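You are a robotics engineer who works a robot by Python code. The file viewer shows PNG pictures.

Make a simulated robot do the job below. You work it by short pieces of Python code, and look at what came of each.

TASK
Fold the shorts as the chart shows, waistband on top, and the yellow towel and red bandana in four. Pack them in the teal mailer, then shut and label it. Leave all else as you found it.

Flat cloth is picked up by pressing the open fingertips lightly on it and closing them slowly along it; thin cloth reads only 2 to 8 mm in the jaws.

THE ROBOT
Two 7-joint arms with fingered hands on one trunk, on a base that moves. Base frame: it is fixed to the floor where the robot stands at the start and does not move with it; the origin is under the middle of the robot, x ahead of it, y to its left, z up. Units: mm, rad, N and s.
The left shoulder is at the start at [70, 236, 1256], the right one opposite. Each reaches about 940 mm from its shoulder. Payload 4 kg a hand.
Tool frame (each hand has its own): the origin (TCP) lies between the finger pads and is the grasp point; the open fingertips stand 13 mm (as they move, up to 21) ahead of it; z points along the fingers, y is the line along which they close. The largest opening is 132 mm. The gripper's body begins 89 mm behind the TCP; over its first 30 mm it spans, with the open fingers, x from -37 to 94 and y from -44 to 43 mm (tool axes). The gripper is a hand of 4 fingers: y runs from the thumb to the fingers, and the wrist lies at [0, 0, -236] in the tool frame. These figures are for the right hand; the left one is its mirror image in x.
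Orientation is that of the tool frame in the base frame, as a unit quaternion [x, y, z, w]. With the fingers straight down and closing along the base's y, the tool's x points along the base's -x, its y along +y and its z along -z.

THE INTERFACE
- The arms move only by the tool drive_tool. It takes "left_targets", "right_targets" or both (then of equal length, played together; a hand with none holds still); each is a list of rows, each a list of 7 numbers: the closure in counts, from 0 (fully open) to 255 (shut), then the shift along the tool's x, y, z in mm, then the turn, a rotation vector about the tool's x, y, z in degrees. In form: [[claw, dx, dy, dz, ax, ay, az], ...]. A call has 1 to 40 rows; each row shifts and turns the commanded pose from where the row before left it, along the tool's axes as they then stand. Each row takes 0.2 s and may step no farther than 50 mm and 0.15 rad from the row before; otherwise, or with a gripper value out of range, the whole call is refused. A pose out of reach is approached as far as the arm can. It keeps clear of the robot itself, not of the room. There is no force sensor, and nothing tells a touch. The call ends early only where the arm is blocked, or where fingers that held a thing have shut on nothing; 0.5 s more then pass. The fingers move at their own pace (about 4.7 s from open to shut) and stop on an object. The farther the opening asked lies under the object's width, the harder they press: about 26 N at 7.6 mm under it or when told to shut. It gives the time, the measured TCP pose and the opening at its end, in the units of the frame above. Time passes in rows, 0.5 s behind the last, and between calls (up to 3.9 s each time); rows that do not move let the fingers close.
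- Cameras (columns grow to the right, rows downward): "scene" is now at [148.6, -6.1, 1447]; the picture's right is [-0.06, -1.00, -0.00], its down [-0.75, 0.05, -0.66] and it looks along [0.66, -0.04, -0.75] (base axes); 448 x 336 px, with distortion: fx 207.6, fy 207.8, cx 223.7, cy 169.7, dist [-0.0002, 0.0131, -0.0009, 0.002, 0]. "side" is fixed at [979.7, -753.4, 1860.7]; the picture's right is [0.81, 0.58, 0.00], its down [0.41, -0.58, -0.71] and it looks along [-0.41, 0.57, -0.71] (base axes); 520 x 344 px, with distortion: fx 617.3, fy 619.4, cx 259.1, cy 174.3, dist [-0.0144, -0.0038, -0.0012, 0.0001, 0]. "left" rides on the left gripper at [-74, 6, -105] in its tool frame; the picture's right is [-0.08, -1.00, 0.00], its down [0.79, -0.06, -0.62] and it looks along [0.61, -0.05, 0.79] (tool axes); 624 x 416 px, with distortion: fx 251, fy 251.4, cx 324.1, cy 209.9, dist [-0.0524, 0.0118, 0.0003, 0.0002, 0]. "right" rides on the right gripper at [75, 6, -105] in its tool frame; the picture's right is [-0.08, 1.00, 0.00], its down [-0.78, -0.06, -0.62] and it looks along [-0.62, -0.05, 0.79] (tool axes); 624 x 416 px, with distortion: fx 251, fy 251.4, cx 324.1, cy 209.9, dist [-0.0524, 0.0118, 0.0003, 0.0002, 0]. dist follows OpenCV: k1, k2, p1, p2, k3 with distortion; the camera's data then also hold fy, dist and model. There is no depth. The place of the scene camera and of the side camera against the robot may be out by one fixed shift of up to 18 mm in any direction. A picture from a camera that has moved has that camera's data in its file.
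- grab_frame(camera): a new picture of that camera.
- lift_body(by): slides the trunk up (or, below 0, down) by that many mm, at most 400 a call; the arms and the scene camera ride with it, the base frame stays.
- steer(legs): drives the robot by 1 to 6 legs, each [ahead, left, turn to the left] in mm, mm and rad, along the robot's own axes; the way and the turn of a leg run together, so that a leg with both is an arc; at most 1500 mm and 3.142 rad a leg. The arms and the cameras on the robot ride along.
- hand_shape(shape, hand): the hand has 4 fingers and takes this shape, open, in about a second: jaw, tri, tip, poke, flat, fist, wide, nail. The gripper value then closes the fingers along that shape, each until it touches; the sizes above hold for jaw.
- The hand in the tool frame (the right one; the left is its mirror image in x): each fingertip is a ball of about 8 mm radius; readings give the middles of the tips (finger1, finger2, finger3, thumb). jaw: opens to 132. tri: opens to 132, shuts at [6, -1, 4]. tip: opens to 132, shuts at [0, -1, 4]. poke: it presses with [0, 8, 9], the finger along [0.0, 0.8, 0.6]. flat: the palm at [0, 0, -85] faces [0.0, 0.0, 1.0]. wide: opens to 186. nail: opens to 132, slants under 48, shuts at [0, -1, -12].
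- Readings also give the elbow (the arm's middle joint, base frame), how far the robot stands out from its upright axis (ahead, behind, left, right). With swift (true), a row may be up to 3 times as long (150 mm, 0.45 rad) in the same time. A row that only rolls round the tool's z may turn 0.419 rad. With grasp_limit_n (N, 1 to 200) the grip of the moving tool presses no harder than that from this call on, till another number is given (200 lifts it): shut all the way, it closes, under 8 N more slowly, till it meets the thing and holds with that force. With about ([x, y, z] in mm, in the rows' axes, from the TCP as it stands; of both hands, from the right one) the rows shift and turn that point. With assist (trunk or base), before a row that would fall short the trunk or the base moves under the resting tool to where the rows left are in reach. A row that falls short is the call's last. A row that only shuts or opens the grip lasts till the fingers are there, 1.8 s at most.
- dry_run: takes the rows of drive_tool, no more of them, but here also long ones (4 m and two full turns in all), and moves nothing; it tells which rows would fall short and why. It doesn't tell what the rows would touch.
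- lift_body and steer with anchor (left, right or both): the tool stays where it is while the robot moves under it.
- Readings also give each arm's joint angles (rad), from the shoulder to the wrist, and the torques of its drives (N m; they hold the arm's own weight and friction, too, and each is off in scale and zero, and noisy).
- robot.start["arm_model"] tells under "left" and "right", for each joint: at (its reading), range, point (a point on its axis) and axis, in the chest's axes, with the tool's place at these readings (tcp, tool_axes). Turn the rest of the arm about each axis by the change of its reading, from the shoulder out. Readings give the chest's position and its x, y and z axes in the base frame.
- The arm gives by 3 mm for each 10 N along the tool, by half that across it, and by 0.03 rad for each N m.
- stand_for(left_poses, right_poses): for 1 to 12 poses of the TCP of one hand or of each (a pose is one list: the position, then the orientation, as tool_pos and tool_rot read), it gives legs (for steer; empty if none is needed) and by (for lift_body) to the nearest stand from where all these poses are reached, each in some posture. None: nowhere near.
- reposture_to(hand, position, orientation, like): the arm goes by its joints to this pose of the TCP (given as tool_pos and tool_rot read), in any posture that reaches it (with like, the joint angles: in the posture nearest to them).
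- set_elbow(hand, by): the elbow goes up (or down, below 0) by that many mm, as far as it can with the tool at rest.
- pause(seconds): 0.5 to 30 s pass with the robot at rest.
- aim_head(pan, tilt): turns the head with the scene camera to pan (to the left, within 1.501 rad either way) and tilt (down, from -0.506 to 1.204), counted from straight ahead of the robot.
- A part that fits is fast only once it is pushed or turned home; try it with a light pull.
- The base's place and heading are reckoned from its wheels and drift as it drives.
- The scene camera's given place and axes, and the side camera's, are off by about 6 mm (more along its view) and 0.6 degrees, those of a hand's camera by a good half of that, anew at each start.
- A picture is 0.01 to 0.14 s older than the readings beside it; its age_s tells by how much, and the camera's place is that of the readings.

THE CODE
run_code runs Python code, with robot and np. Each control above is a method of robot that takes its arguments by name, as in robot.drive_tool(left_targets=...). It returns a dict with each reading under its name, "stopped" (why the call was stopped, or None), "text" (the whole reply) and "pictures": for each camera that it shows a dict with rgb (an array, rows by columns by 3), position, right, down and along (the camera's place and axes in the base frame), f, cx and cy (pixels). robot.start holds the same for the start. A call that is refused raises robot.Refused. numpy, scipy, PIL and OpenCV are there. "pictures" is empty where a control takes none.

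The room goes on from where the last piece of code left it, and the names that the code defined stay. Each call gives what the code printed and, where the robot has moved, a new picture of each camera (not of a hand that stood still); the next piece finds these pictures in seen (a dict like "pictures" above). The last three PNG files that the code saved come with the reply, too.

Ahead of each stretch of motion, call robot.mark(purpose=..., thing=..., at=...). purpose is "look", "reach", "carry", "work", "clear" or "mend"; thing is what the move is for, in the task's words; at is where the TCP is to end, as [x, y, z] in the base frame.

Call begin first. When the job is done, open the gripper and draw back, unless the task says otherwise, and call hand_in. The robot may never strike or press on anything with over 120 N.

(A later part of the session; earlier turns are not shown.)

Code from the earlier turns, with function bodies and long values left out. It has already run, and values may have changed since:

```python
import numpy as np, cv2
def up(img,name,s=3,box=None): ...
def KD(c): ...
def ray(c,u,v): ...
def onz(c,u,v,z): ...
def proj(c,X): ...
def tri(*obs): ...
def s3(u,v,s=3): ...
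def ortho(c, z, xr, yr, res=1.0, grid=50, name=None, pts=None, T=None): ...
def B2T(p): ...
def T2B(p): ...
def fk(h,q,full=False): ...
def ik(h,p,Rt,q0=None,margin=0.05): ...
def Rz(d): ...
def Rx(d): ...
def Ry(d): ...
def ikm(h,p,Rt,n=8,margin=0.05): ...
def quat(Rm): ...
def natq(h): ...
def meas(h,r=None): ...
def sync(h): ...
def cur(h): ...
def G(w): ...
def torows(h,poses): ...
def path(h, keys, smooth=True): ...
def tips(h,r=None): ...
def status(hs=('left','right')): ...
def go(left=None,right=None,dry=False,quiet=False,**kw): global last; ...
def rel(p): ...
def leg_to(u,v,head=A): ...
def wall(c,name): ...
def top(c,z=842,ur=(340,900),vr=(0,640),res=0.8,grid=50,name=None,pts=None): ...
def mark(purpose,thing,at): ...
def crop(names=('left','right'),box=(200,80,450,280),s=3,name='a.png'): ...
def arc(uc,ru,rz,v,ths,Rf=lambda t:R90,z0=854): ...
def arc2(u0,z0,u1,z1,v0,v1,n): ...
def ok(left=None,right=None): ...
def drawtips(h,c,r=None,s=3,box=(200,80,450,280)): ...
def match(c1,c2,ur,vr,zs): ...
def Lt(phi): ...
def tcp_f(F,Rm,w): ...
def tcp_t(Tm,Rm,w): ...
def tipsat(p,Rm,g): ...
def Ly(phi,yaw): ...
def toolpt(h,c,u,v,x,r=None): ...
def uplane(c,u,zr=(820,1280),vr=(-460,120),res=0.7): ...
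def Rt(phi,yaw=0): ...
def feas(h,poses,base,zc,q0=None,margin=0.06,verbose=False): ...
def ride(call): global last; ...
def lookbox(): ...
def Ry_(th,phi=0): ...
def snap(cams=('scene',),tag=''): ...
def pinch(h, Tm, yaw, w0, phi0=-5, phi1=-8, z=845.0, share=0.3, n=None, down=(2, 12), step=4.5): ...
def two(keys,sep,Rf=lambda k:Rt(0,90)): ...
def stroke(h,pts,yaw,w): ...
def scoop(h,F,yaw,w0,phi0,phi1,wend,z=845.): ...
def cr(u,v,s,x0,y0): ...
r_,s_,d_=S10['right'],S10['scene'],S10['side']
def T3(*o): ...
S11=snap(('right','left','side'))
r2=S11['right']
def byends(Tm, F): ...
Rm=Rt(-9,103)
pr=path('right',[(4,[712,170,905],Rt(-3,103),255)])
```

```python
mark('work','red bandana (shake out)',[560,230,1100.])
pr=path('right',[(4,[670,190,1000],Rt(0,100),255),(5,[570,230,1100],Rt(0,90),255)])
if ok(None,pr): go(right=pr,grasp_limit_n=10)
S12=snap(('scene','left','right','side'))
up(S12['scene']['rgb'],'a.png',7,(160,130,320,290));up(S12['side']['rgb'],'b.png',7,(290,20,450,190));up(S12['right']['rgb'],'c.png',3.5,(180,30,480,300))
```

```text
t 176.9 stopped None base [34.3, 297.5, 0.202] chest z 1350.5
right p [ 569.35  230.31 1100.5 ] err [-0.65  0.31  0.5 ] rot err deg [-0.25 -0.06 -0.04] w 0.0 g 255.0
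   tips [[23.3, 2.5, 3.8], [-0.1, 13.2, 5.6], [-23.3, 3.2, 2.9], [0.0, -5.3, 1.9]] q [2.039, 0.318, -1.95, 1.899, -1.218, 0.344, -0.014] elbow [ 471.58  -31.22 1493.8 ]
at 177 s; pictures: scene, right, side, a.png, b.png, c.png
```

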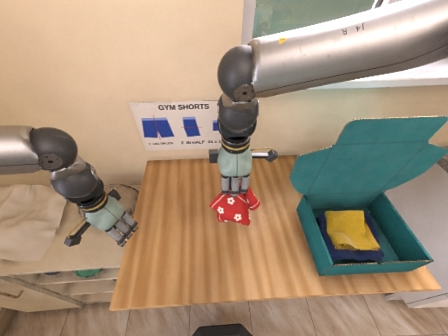

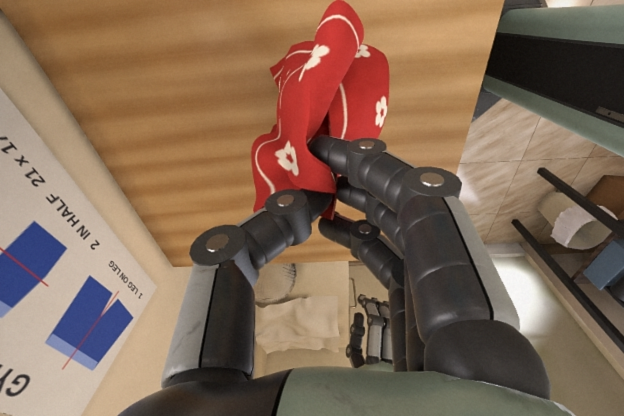

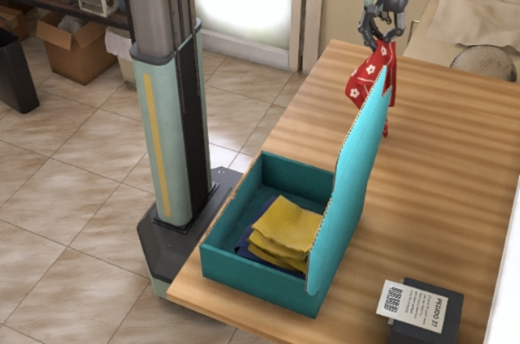

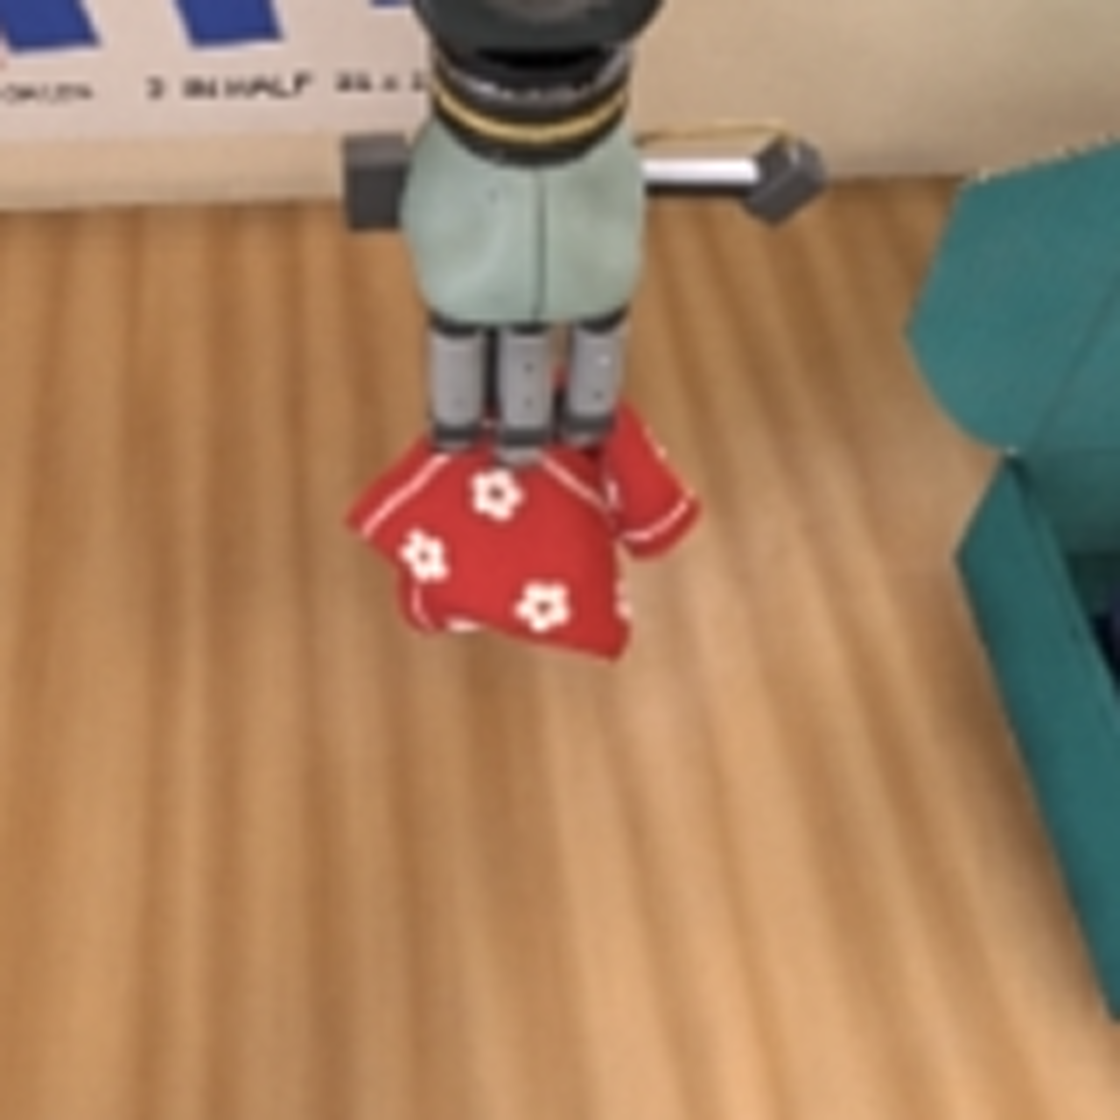

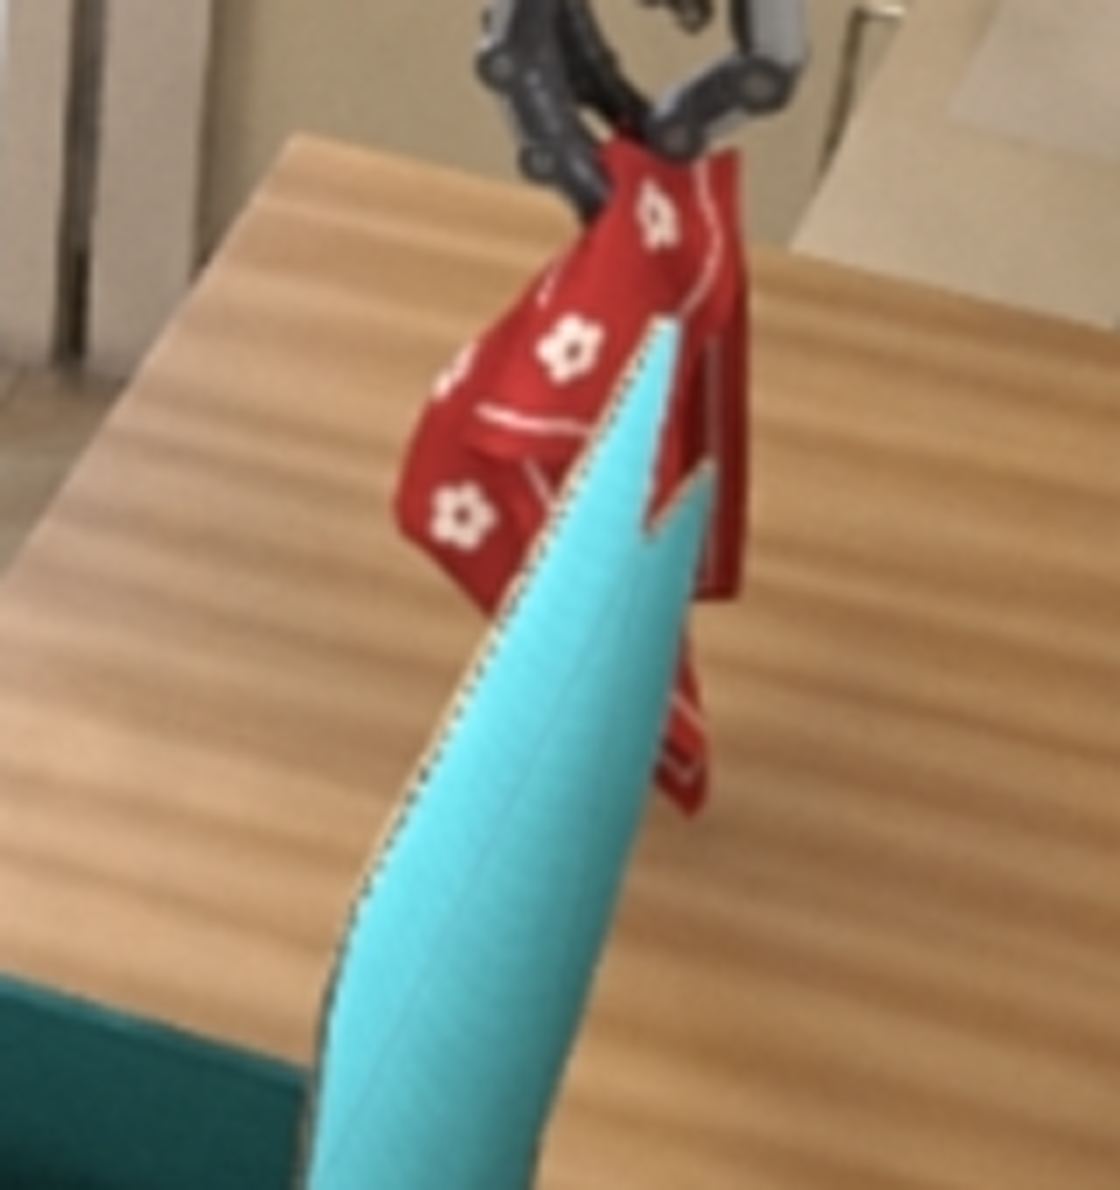

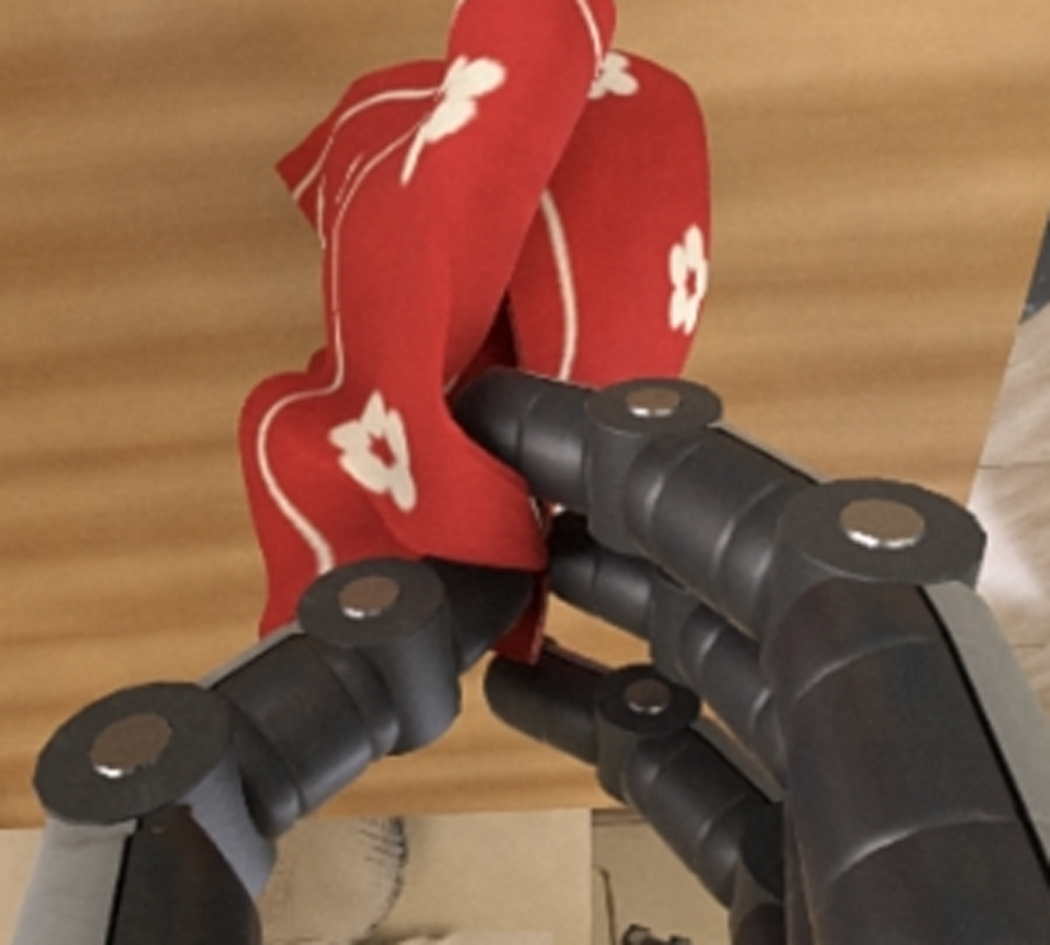

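```python
up(S12['left']['rgb'],'a.png',5,(0,150,220,416))
print(T3((S12['side'],388.9,136.4),(S12['right'],259,78)))
print(T3((S12['side'],*cr(738,598,7,290,20)),(S12['right'],259,78)))
for z in (860,880,900): print(B2T(onz(S12['side'],388.9,136.4,z)),proj(S12['left'],onz(S12['side'],388.9,136.4,z)),proj(S12['right'],onz(S12['side'],388.9,136.4,z)),proj(S12['scene'],onz(S12['side'],388.9,136.4,z)))
```

```text
(array([643.28, 206.17, 874.24]), [2.7, 2.7])
(array([631.93, 196.66, 970.18]), [10.5, 10.5])
[638.62 220.77 860.  ] [[164.87 285.48]] [[269.26  86.8 ]] [[233.   211.08]]
[641.95 197.62 880.  ] [[149.74 301.3 ]] [[259.43  69.63]] [[239.39 207.14]]
[645.27 174.46 900.  ] [[134.18 317.6 ]] [[247.47  48.76]] [[245.98 203.08]]
at 177 s; pictures: a.png
```

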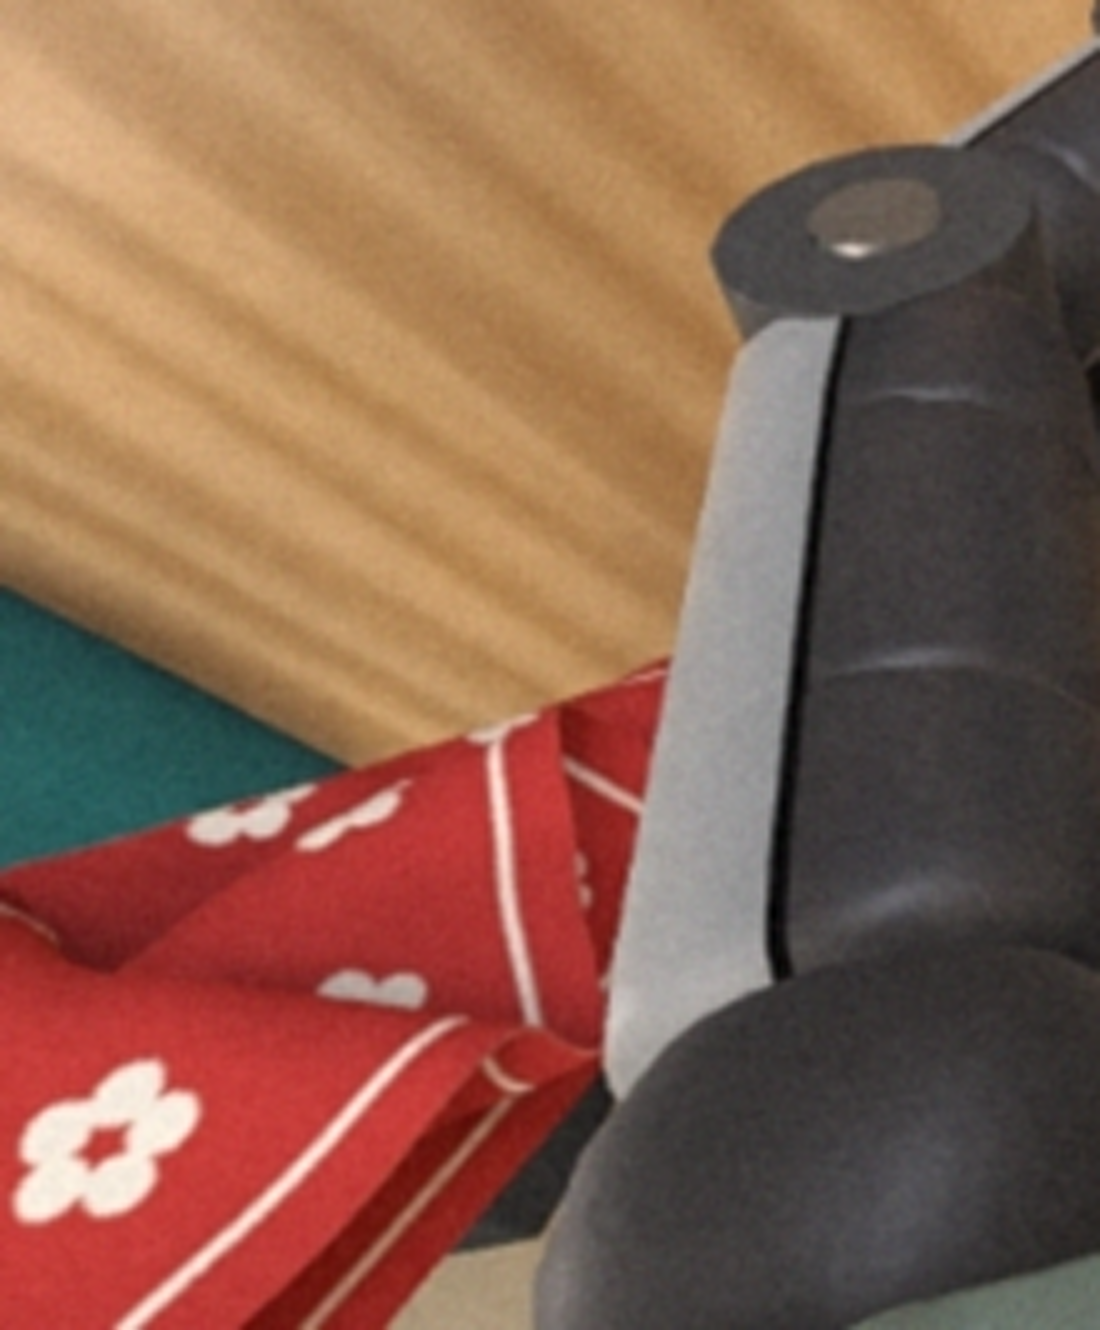

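```python
def RL(psi,yaw=90,rz=0): return Rz(rz)@Rx(-psi)@Rt(0,yaw)
mark('reach','red bandana (hanging corner)',[605,235,965.])
pr=path('right',[(14,[535,250,1175],Rt(0,90),255)])
for rz in (25,10,0):
    pl=path('left',[(8,[545,450,985],RL(45,115,rz/2),G(36)),(8,[585,310,968],RL(82,90,rz),G(40))])
    if ok(pl+[(np.array([610,230,965.]),pl[-1][1],0)],pr): print(rz);go(left=pl,right=pr,grasp_limit_n=10);break
S13=snap(('scene','left','right','side'))
up(S13['scene']['rgb'],'a.png',7,(130,130,290,290));up(S13['side']['rgb'],'b.png',7,(290,0,450,170));up(S13['left']['rgb'],'c.png',2.5)
```

```text
25
t 181.8 stopped None base [34.3, 297.5, 0.202] chest z 1351.1
left p [585.22 308.21 967.7 ] err [ 0.22 -1.79 -0.3 ] rot err deg [ 0.1  -0.09 -0.23] w 38.5 g 178.0
   tips [[-22.1, 26.9, 5.3], [0.5, 27.3, 3.8], [23.1, 27.2, 4.8], [-0.2, -29.1, 3.4]] q [1.038, 0.885, -2.056, 1.838, 0.539, 0.213, -0.592] elbow [ 365.57  771.64 1216.2 ]
right p [ 535.82  249.27 1175.4 ] err [ 0.82 -0.73  0.4 ] rot err deg [-0.18 -0.14 -0.04] w 0.0 g 255.0
   tips [[23.0, 0.7, 2.8], [-0.3, 13.2, 7.3], [-22.9, 2.4, 3.2], [-0.1, -4.5, 2.2]] q [2.21, 0.3, -1.876, 1.969, -1.234, 0.515, 0.091] elbow [ 443.22  -25.19 1547.  ]
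at 182 s; pictures: scene, right, left, side, a.png, b.png, c.png
```

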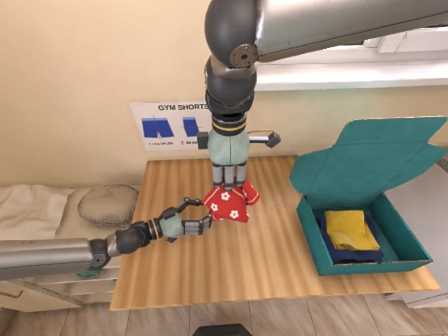

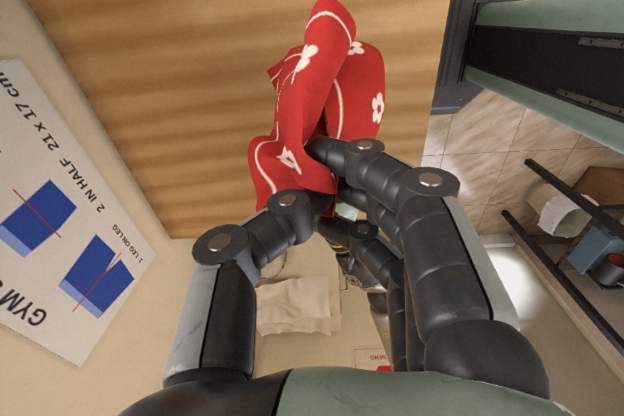

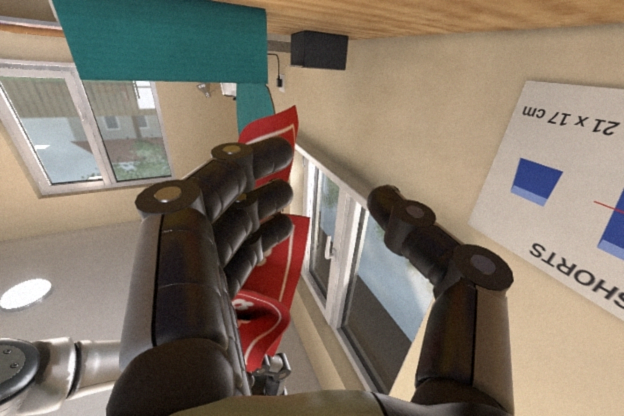

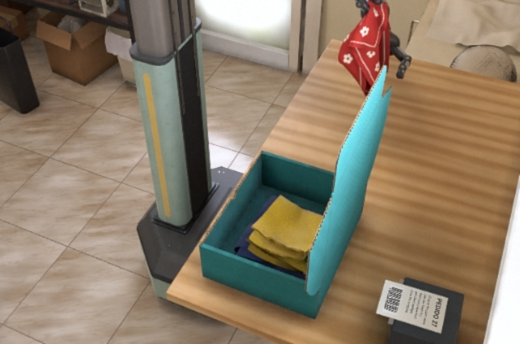

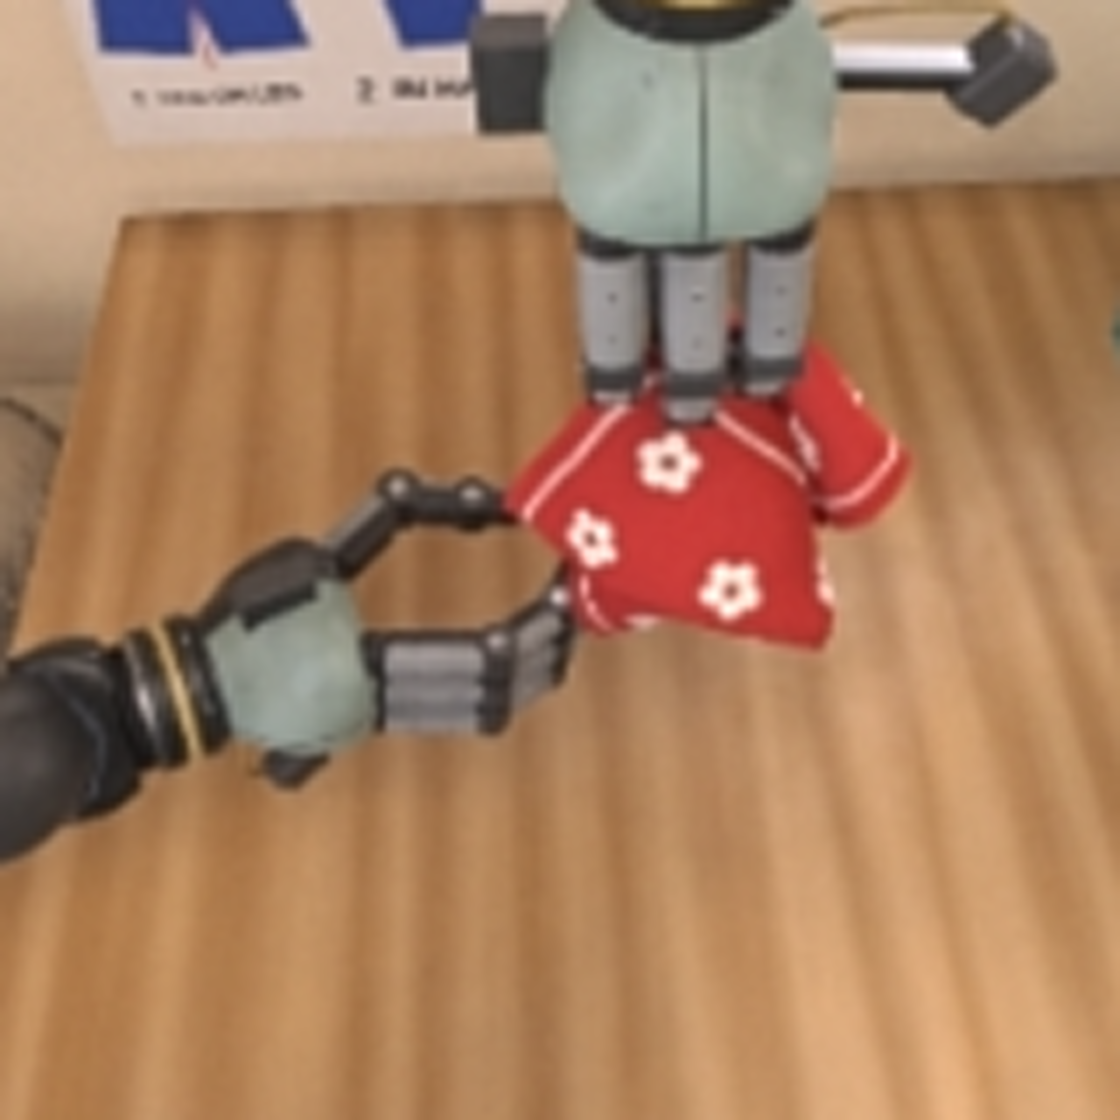

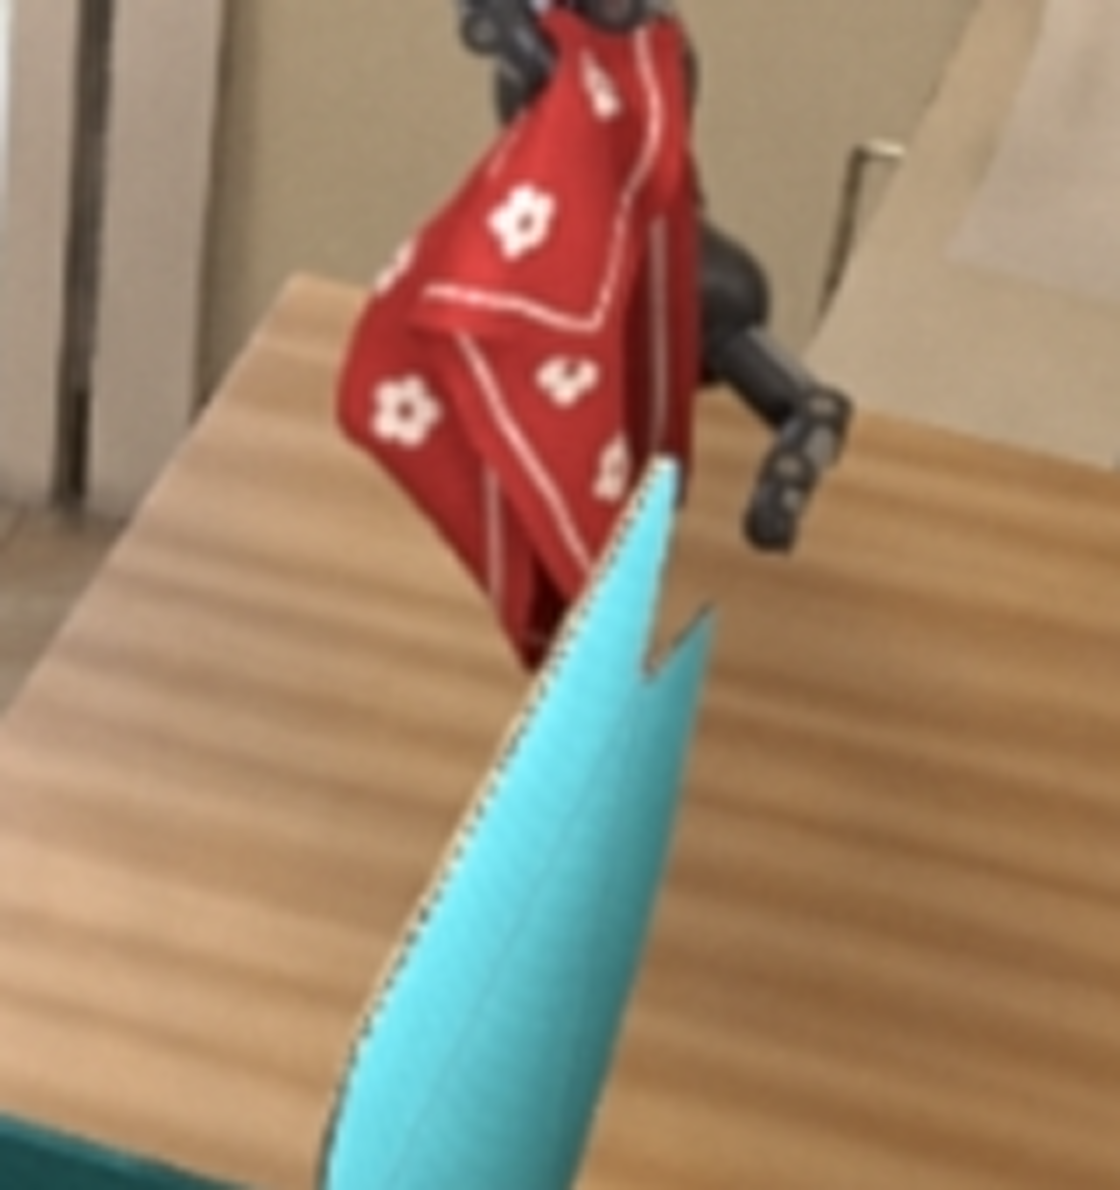

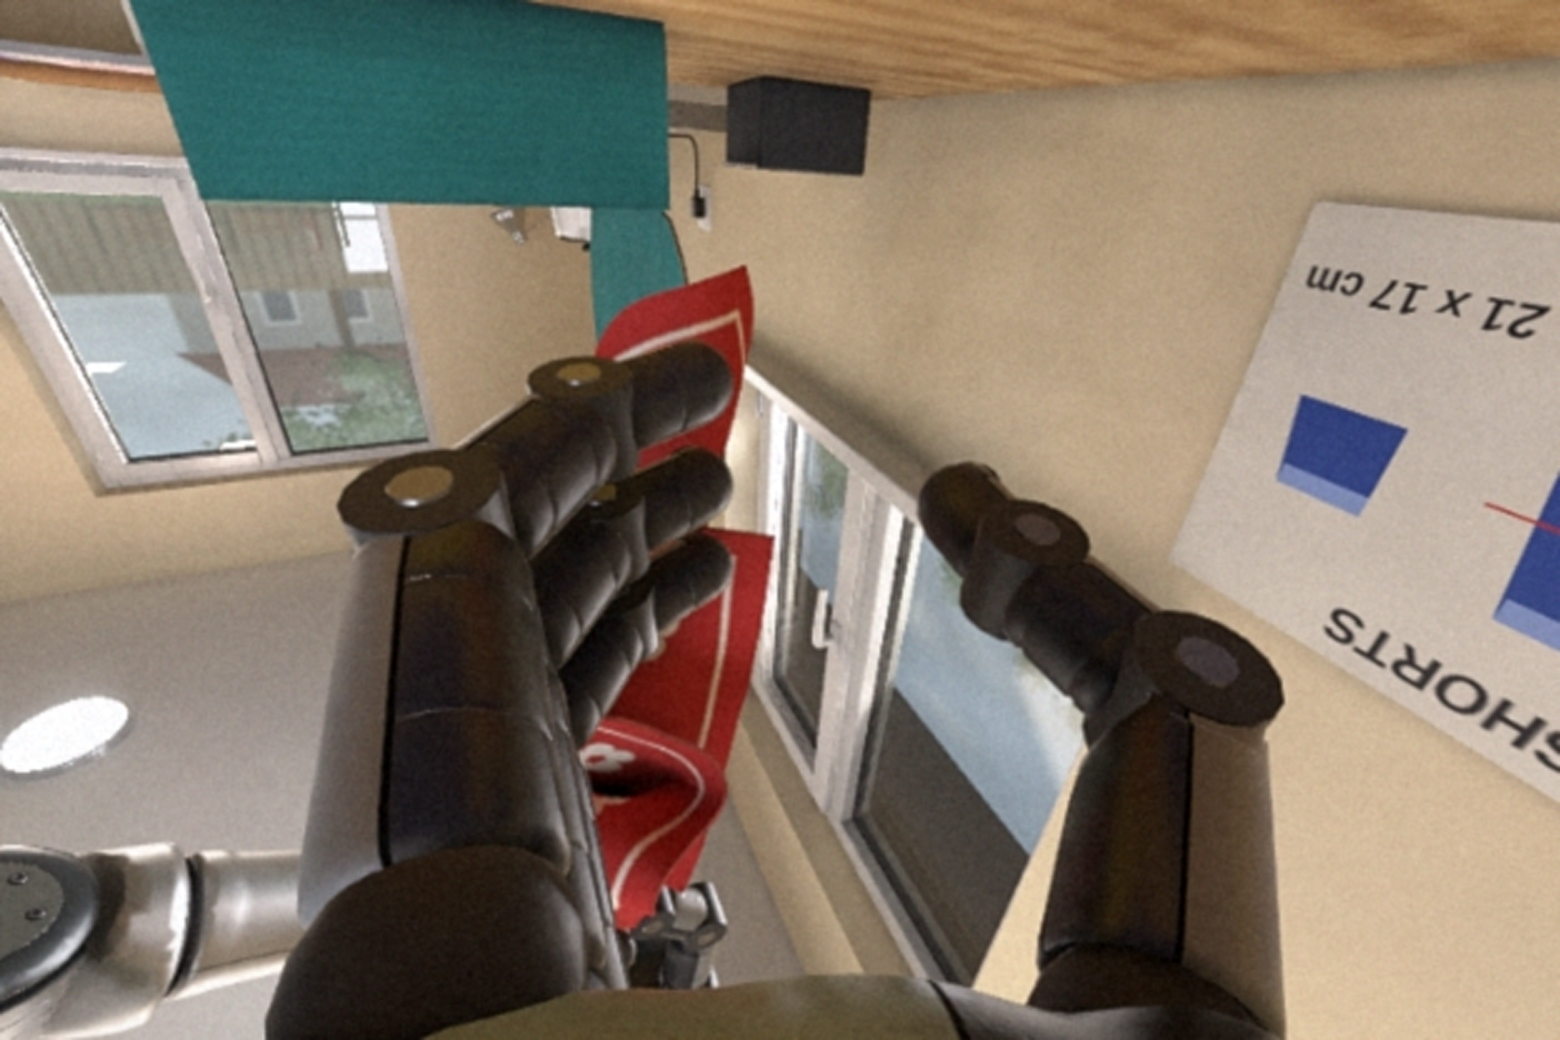

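```python
l_,r_=S13['left'],S13['right']
up(r_['rgb'],'a.png',10,(250,25,330,115));up(l_['rgb'],'b.png',10,(225,90,315,190))
tip=T3((l_,*cr(745,267,2.5,0,0)),(r_,267,71));print(tip)
for n,uv in dict(e1=(640,300),e1b=(600,345),e2=(752,340),e2b=(725,450)).items():
    o,d=ray(l_,*cr(*uv,2.5,0,0));print(n,[ (B2T(o+d*t).round(),proj(r_,o+d*t)[0].round()) for t in (170,190,210,230)])
```

```text
(array([601.2 , 220.92, 937.46]), [2.3, 2.3])
e1 [(array([563., 246., 941.]), array([302.,  90.])), (array([566., 227., 945.]), array([297.,  74.])), (array([570., 208., 948.]), array([292.,  56.])), (array([573., 188., 952.]), array([285.,  37.]))]
e1b [(array([552., 247., 951.]), array([310.,  92.])), (array([554., 228., 956.]), array([306.,  76.])), (array([557., 209., 961.]), array([302.,  58.])), (array([559., 189., 966.]), array([297.,  38.]))]
e2 [(array([589., 256., 950.]), array([282., 101.])), (array([596., 237., 954.]), array([273.,  87.])), (array([602., 219., 959.]), array([264.,  71.])), (array([609., 201., 964.]), array([254.,  55.]))]
e2b [(array([580., 262., 977.]), array([288., 112.])), (array([585., 245., 985.]), array([279.,  99.])), (array([591., 227., 993.]), array([270.,  84.])), (array([ 596.,  210., 1001.]), array([260.,  67.]))]
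at 182 s; pictures: a.png, b.png
```

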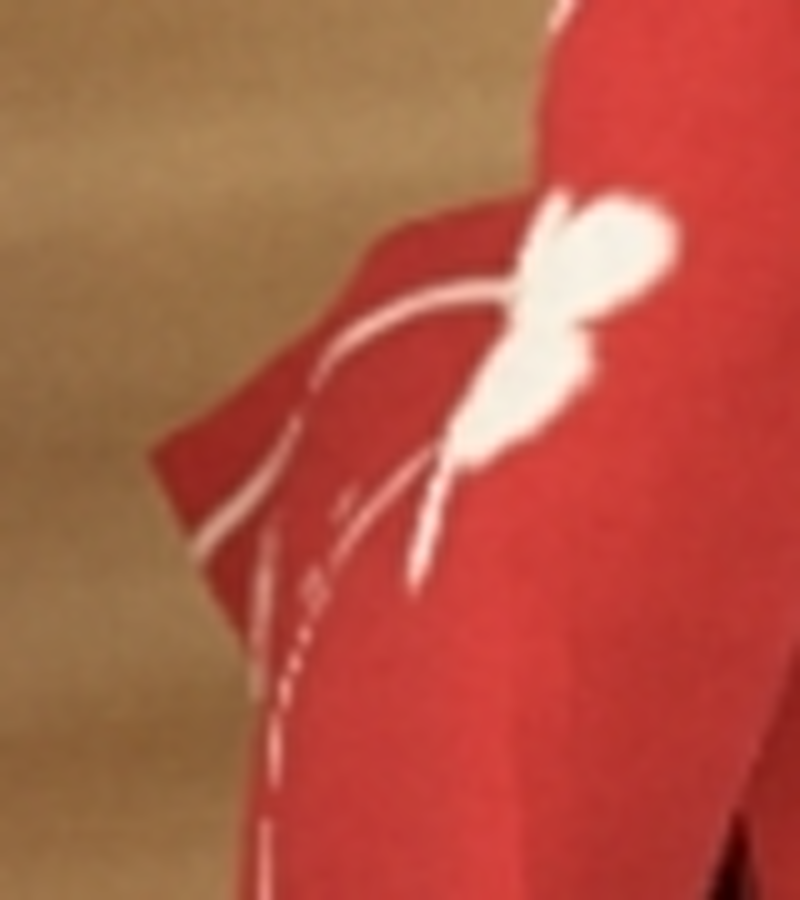

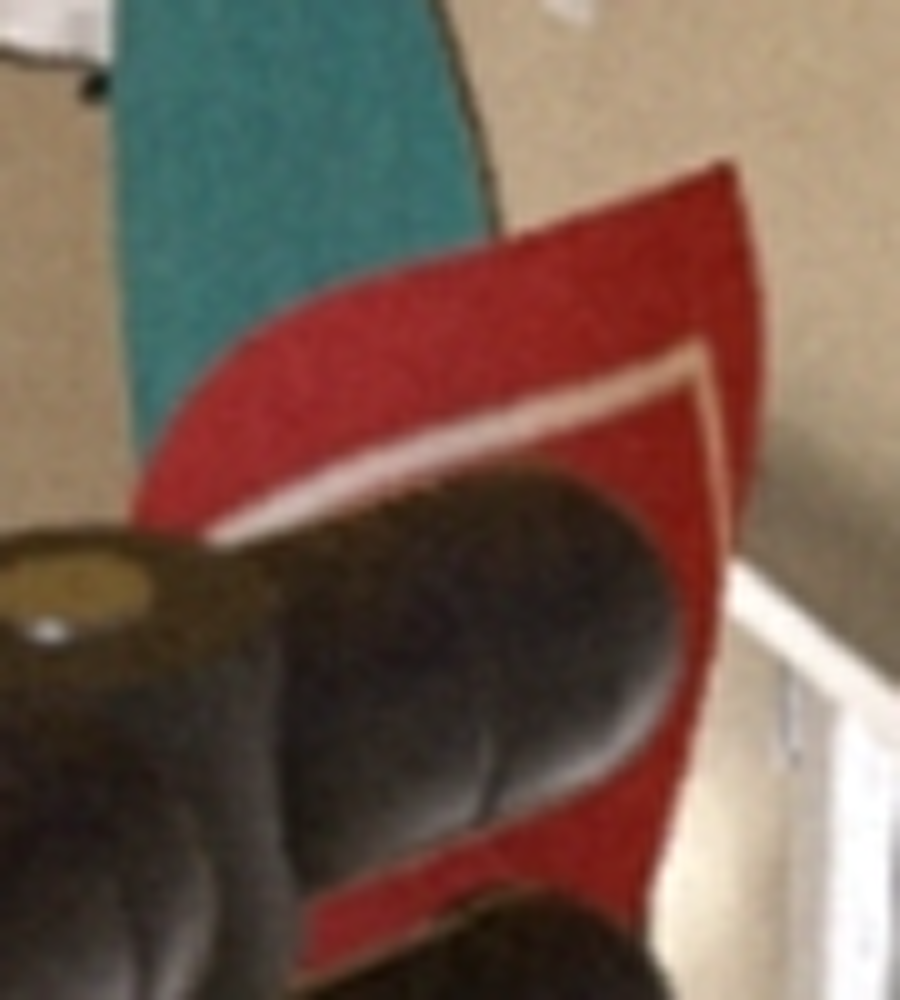

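```python
pr=path('right',[(8,[575,190,1178],Rt(0,155),255),(9,[592,150,1180],Rt(0,225),255)])
pl=path('left',[(17,[570,300,965],RL(84,90,8),G(40))])
if ok(pl,pr): go(left=pl,right=pr,grasp_limit_n=10)
S14=snap(('scene','left','right','side'))
up(S14['scene']['rgb'],'a.png',7,(150,130,310,290));up(S14['right']['rgb'],'b.png',3.5,(180,0,480,270));up(S14['left']['rgb'],'c.png',3.5,(180,50,480,350))
```

```text
t 189.4 stopped None base [34.3, 297.6, 0.202] chest z 1351.0
left p [569.03 298.72 965.4 ] err [-0.97 -1.28  0.4 ] rot err deg [-0.18 -0.1  -0.2 ] w 38.7 g 178.0
   tips [[-22.1, 26.9, 5.3], [0.5, 27.3, 3.8], [23.1, 27.2, 4.8], [-0.2, -29.1, 3.4]] q [1.105, 0.822, -2.072, 1.674, 0.431, 0.559, -0.545] elbow [ 387.09  756.82 1223.  ]
right p [ 591.89  148.98 1181.3 ] err [-0.11 -1.02  1.3 ] rot err deg [ 0.04  0.25 -0.44] w 0.0 g 255.0
   tips [[23.0, 0.7, 2.8], [-0.3, 13.2, 7.3], [-22.9, 2.4, 3.2], [-0.1, -4.5, 2.2]] q [2.402, 0.41, -2.246, 1.916, -1.047, 0.609, -2.513] elbow [ 399.59  -67.26 1581.1 ]
at 190 s; pictures: scene, right, left, side, a.png, b.png, c.png
```

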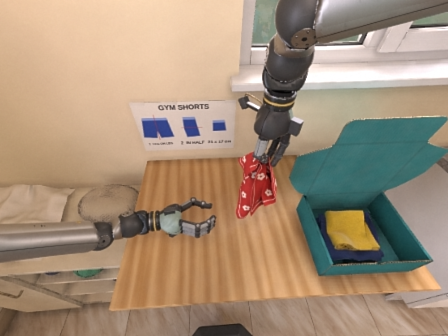

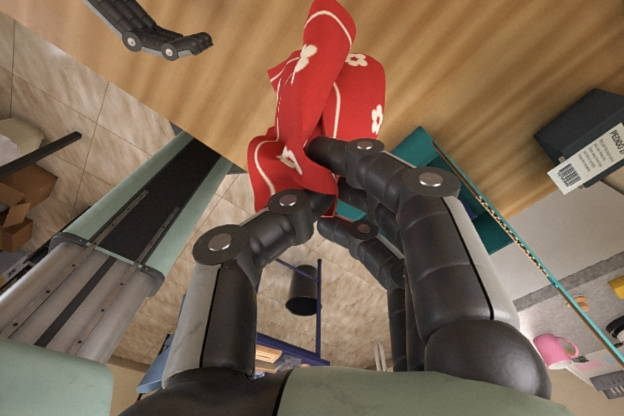

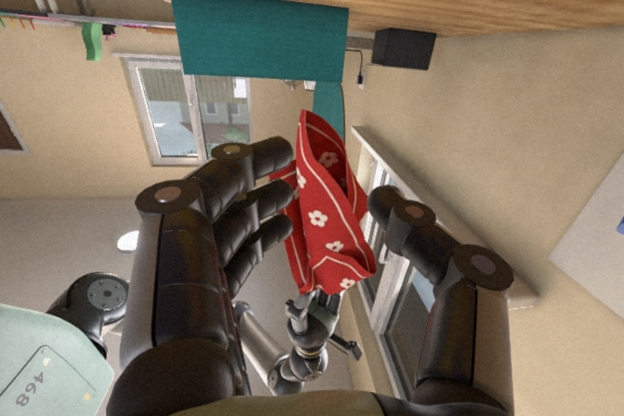

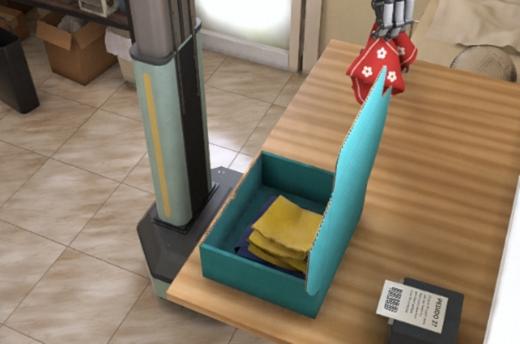

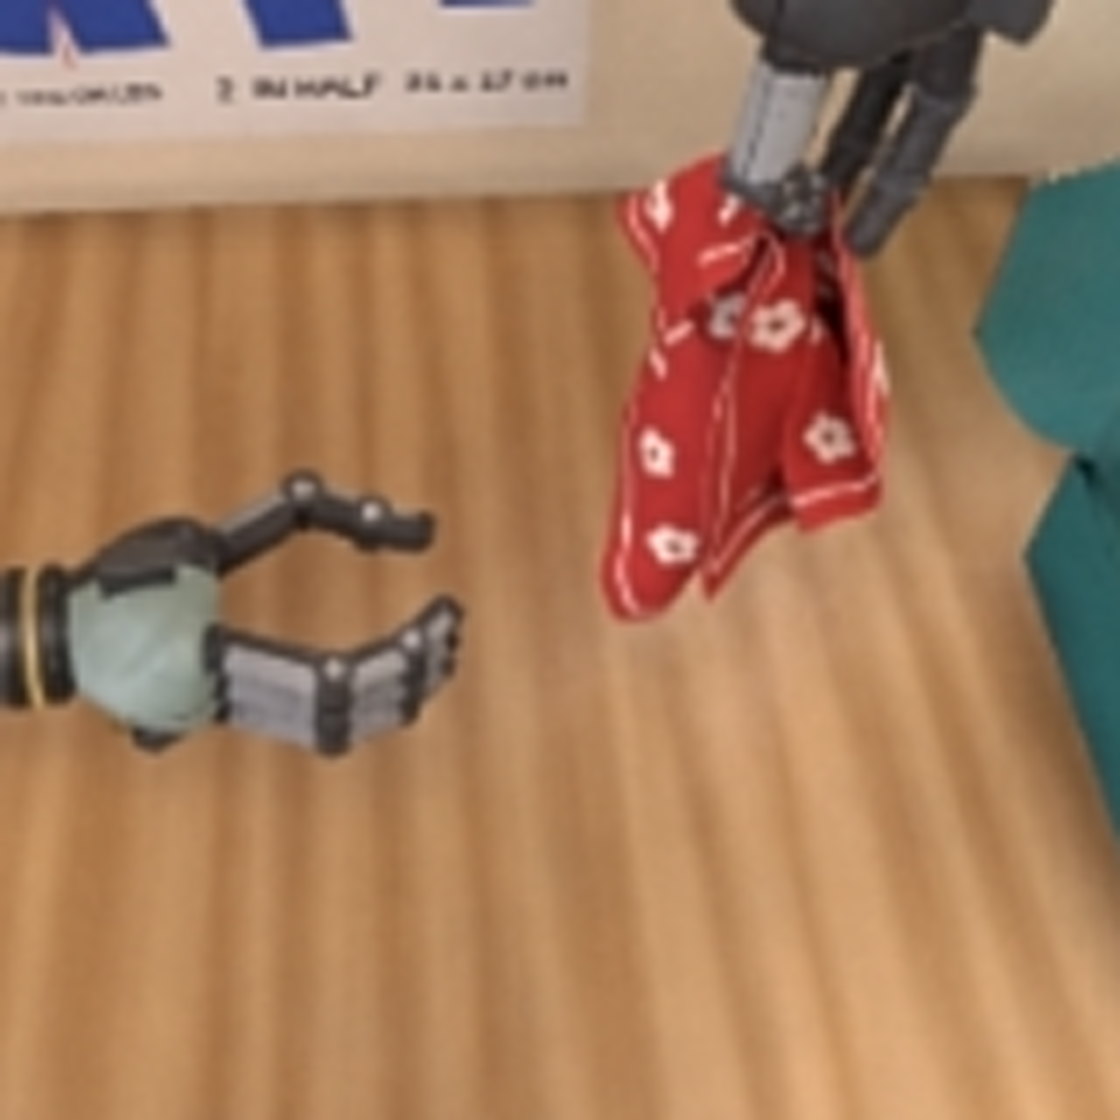

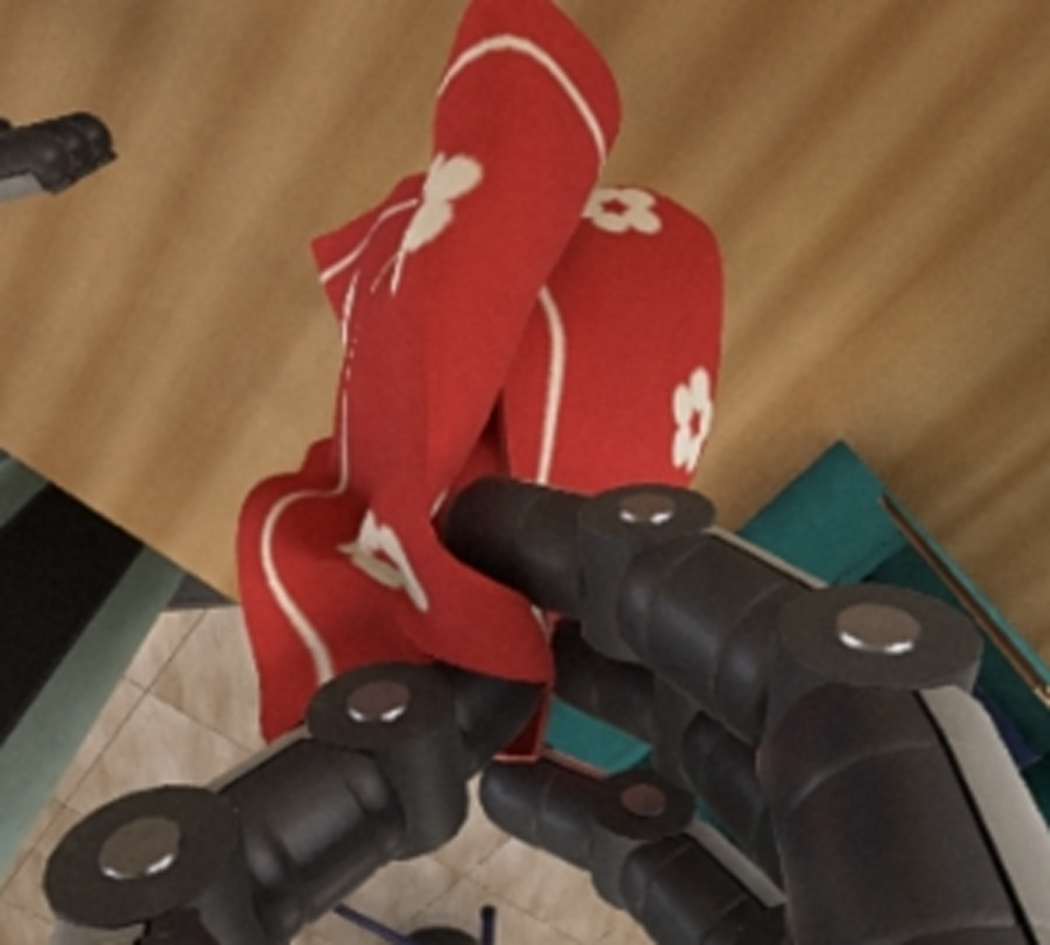

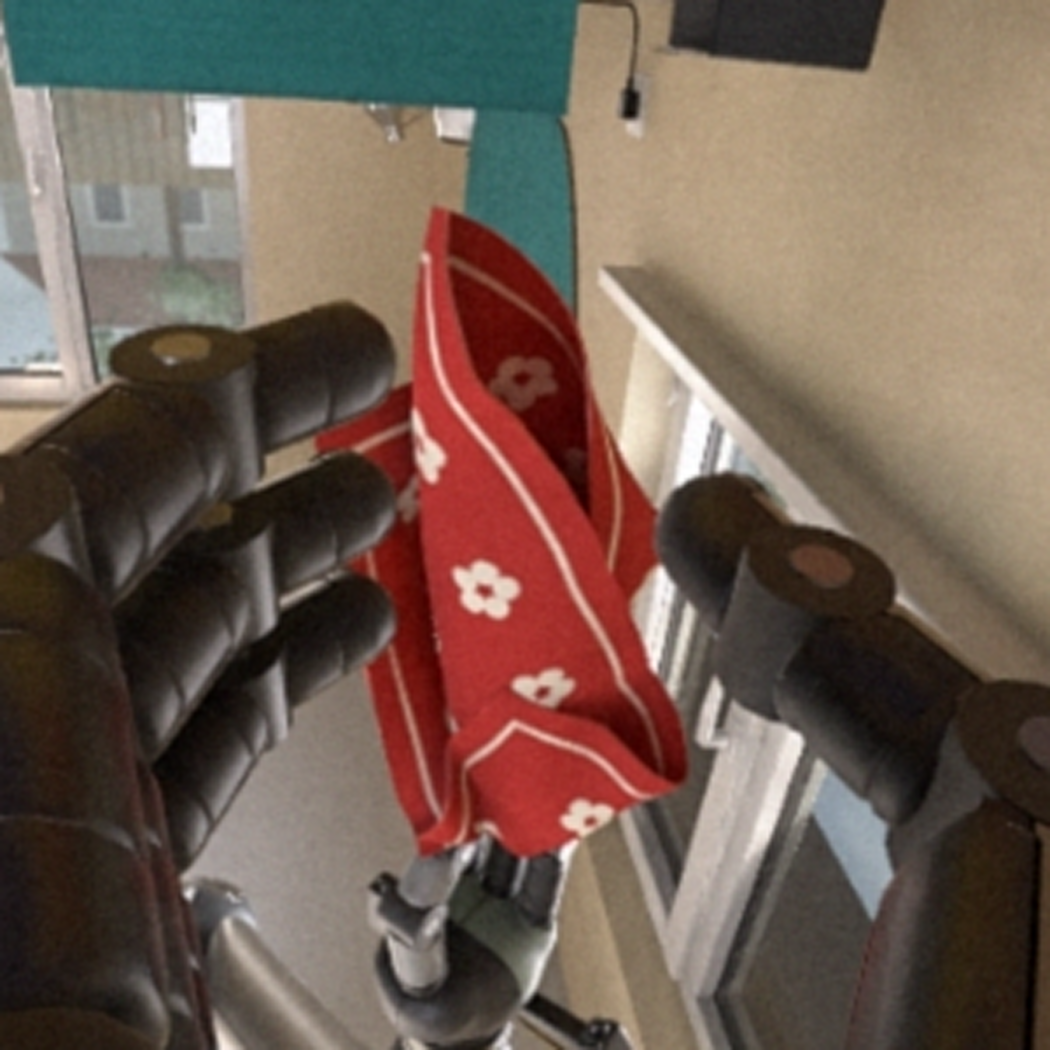

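```python
l_,r_=S14['left'],S14['right']
tip,e=T3((l_,*cr(437,207,3.5,180,50)),(r_,*cr(311,242,3.5,180,0)));print(tip,e)
tgt=tip+[1,-14,20]
Rm=RL(84,90,6);tg=tgt-4*Rm[:,2]
pl=path('left',[(3,tg-32*Rm[:,2],Rm,G(28)),(3,tg,Rm,G(24))])
if ok(pl): go(left=pl)
print(tips('left'));_=crop(('left',),box=(200,70,450,280),s=4)
```

```text
[562.5  218.   937.24] [1.4, 1.4]
t 192.6 stopped None base [34.3, 297.5, 0.202] chest z 1351.0
left p [562.3  207.37 957.5 ] err [-0.78 -0.59 -0.16] rot err deg [-0.25  0.05  0.12] w 22.0 g 209.0
   tips [[-23.0, 19.5, 5.7], [-0.4, 19.9, 6.4], [23.3, 20.2, 5.9], [0.2, -19.7, 3.0]] q [1.07, 0.625, -2.04, 1.627, 0.417, 0.429, -0.545] elbow [ 419.26  701.06 1195.9 ]
[[543.24 201.94 934.07]
 [543.19 198.96 956.49]
 [543.13 197.06 980.12]
 [582.21 206.48 957.37]]
at 193 s; pictures: scene, left, side, a.png
```

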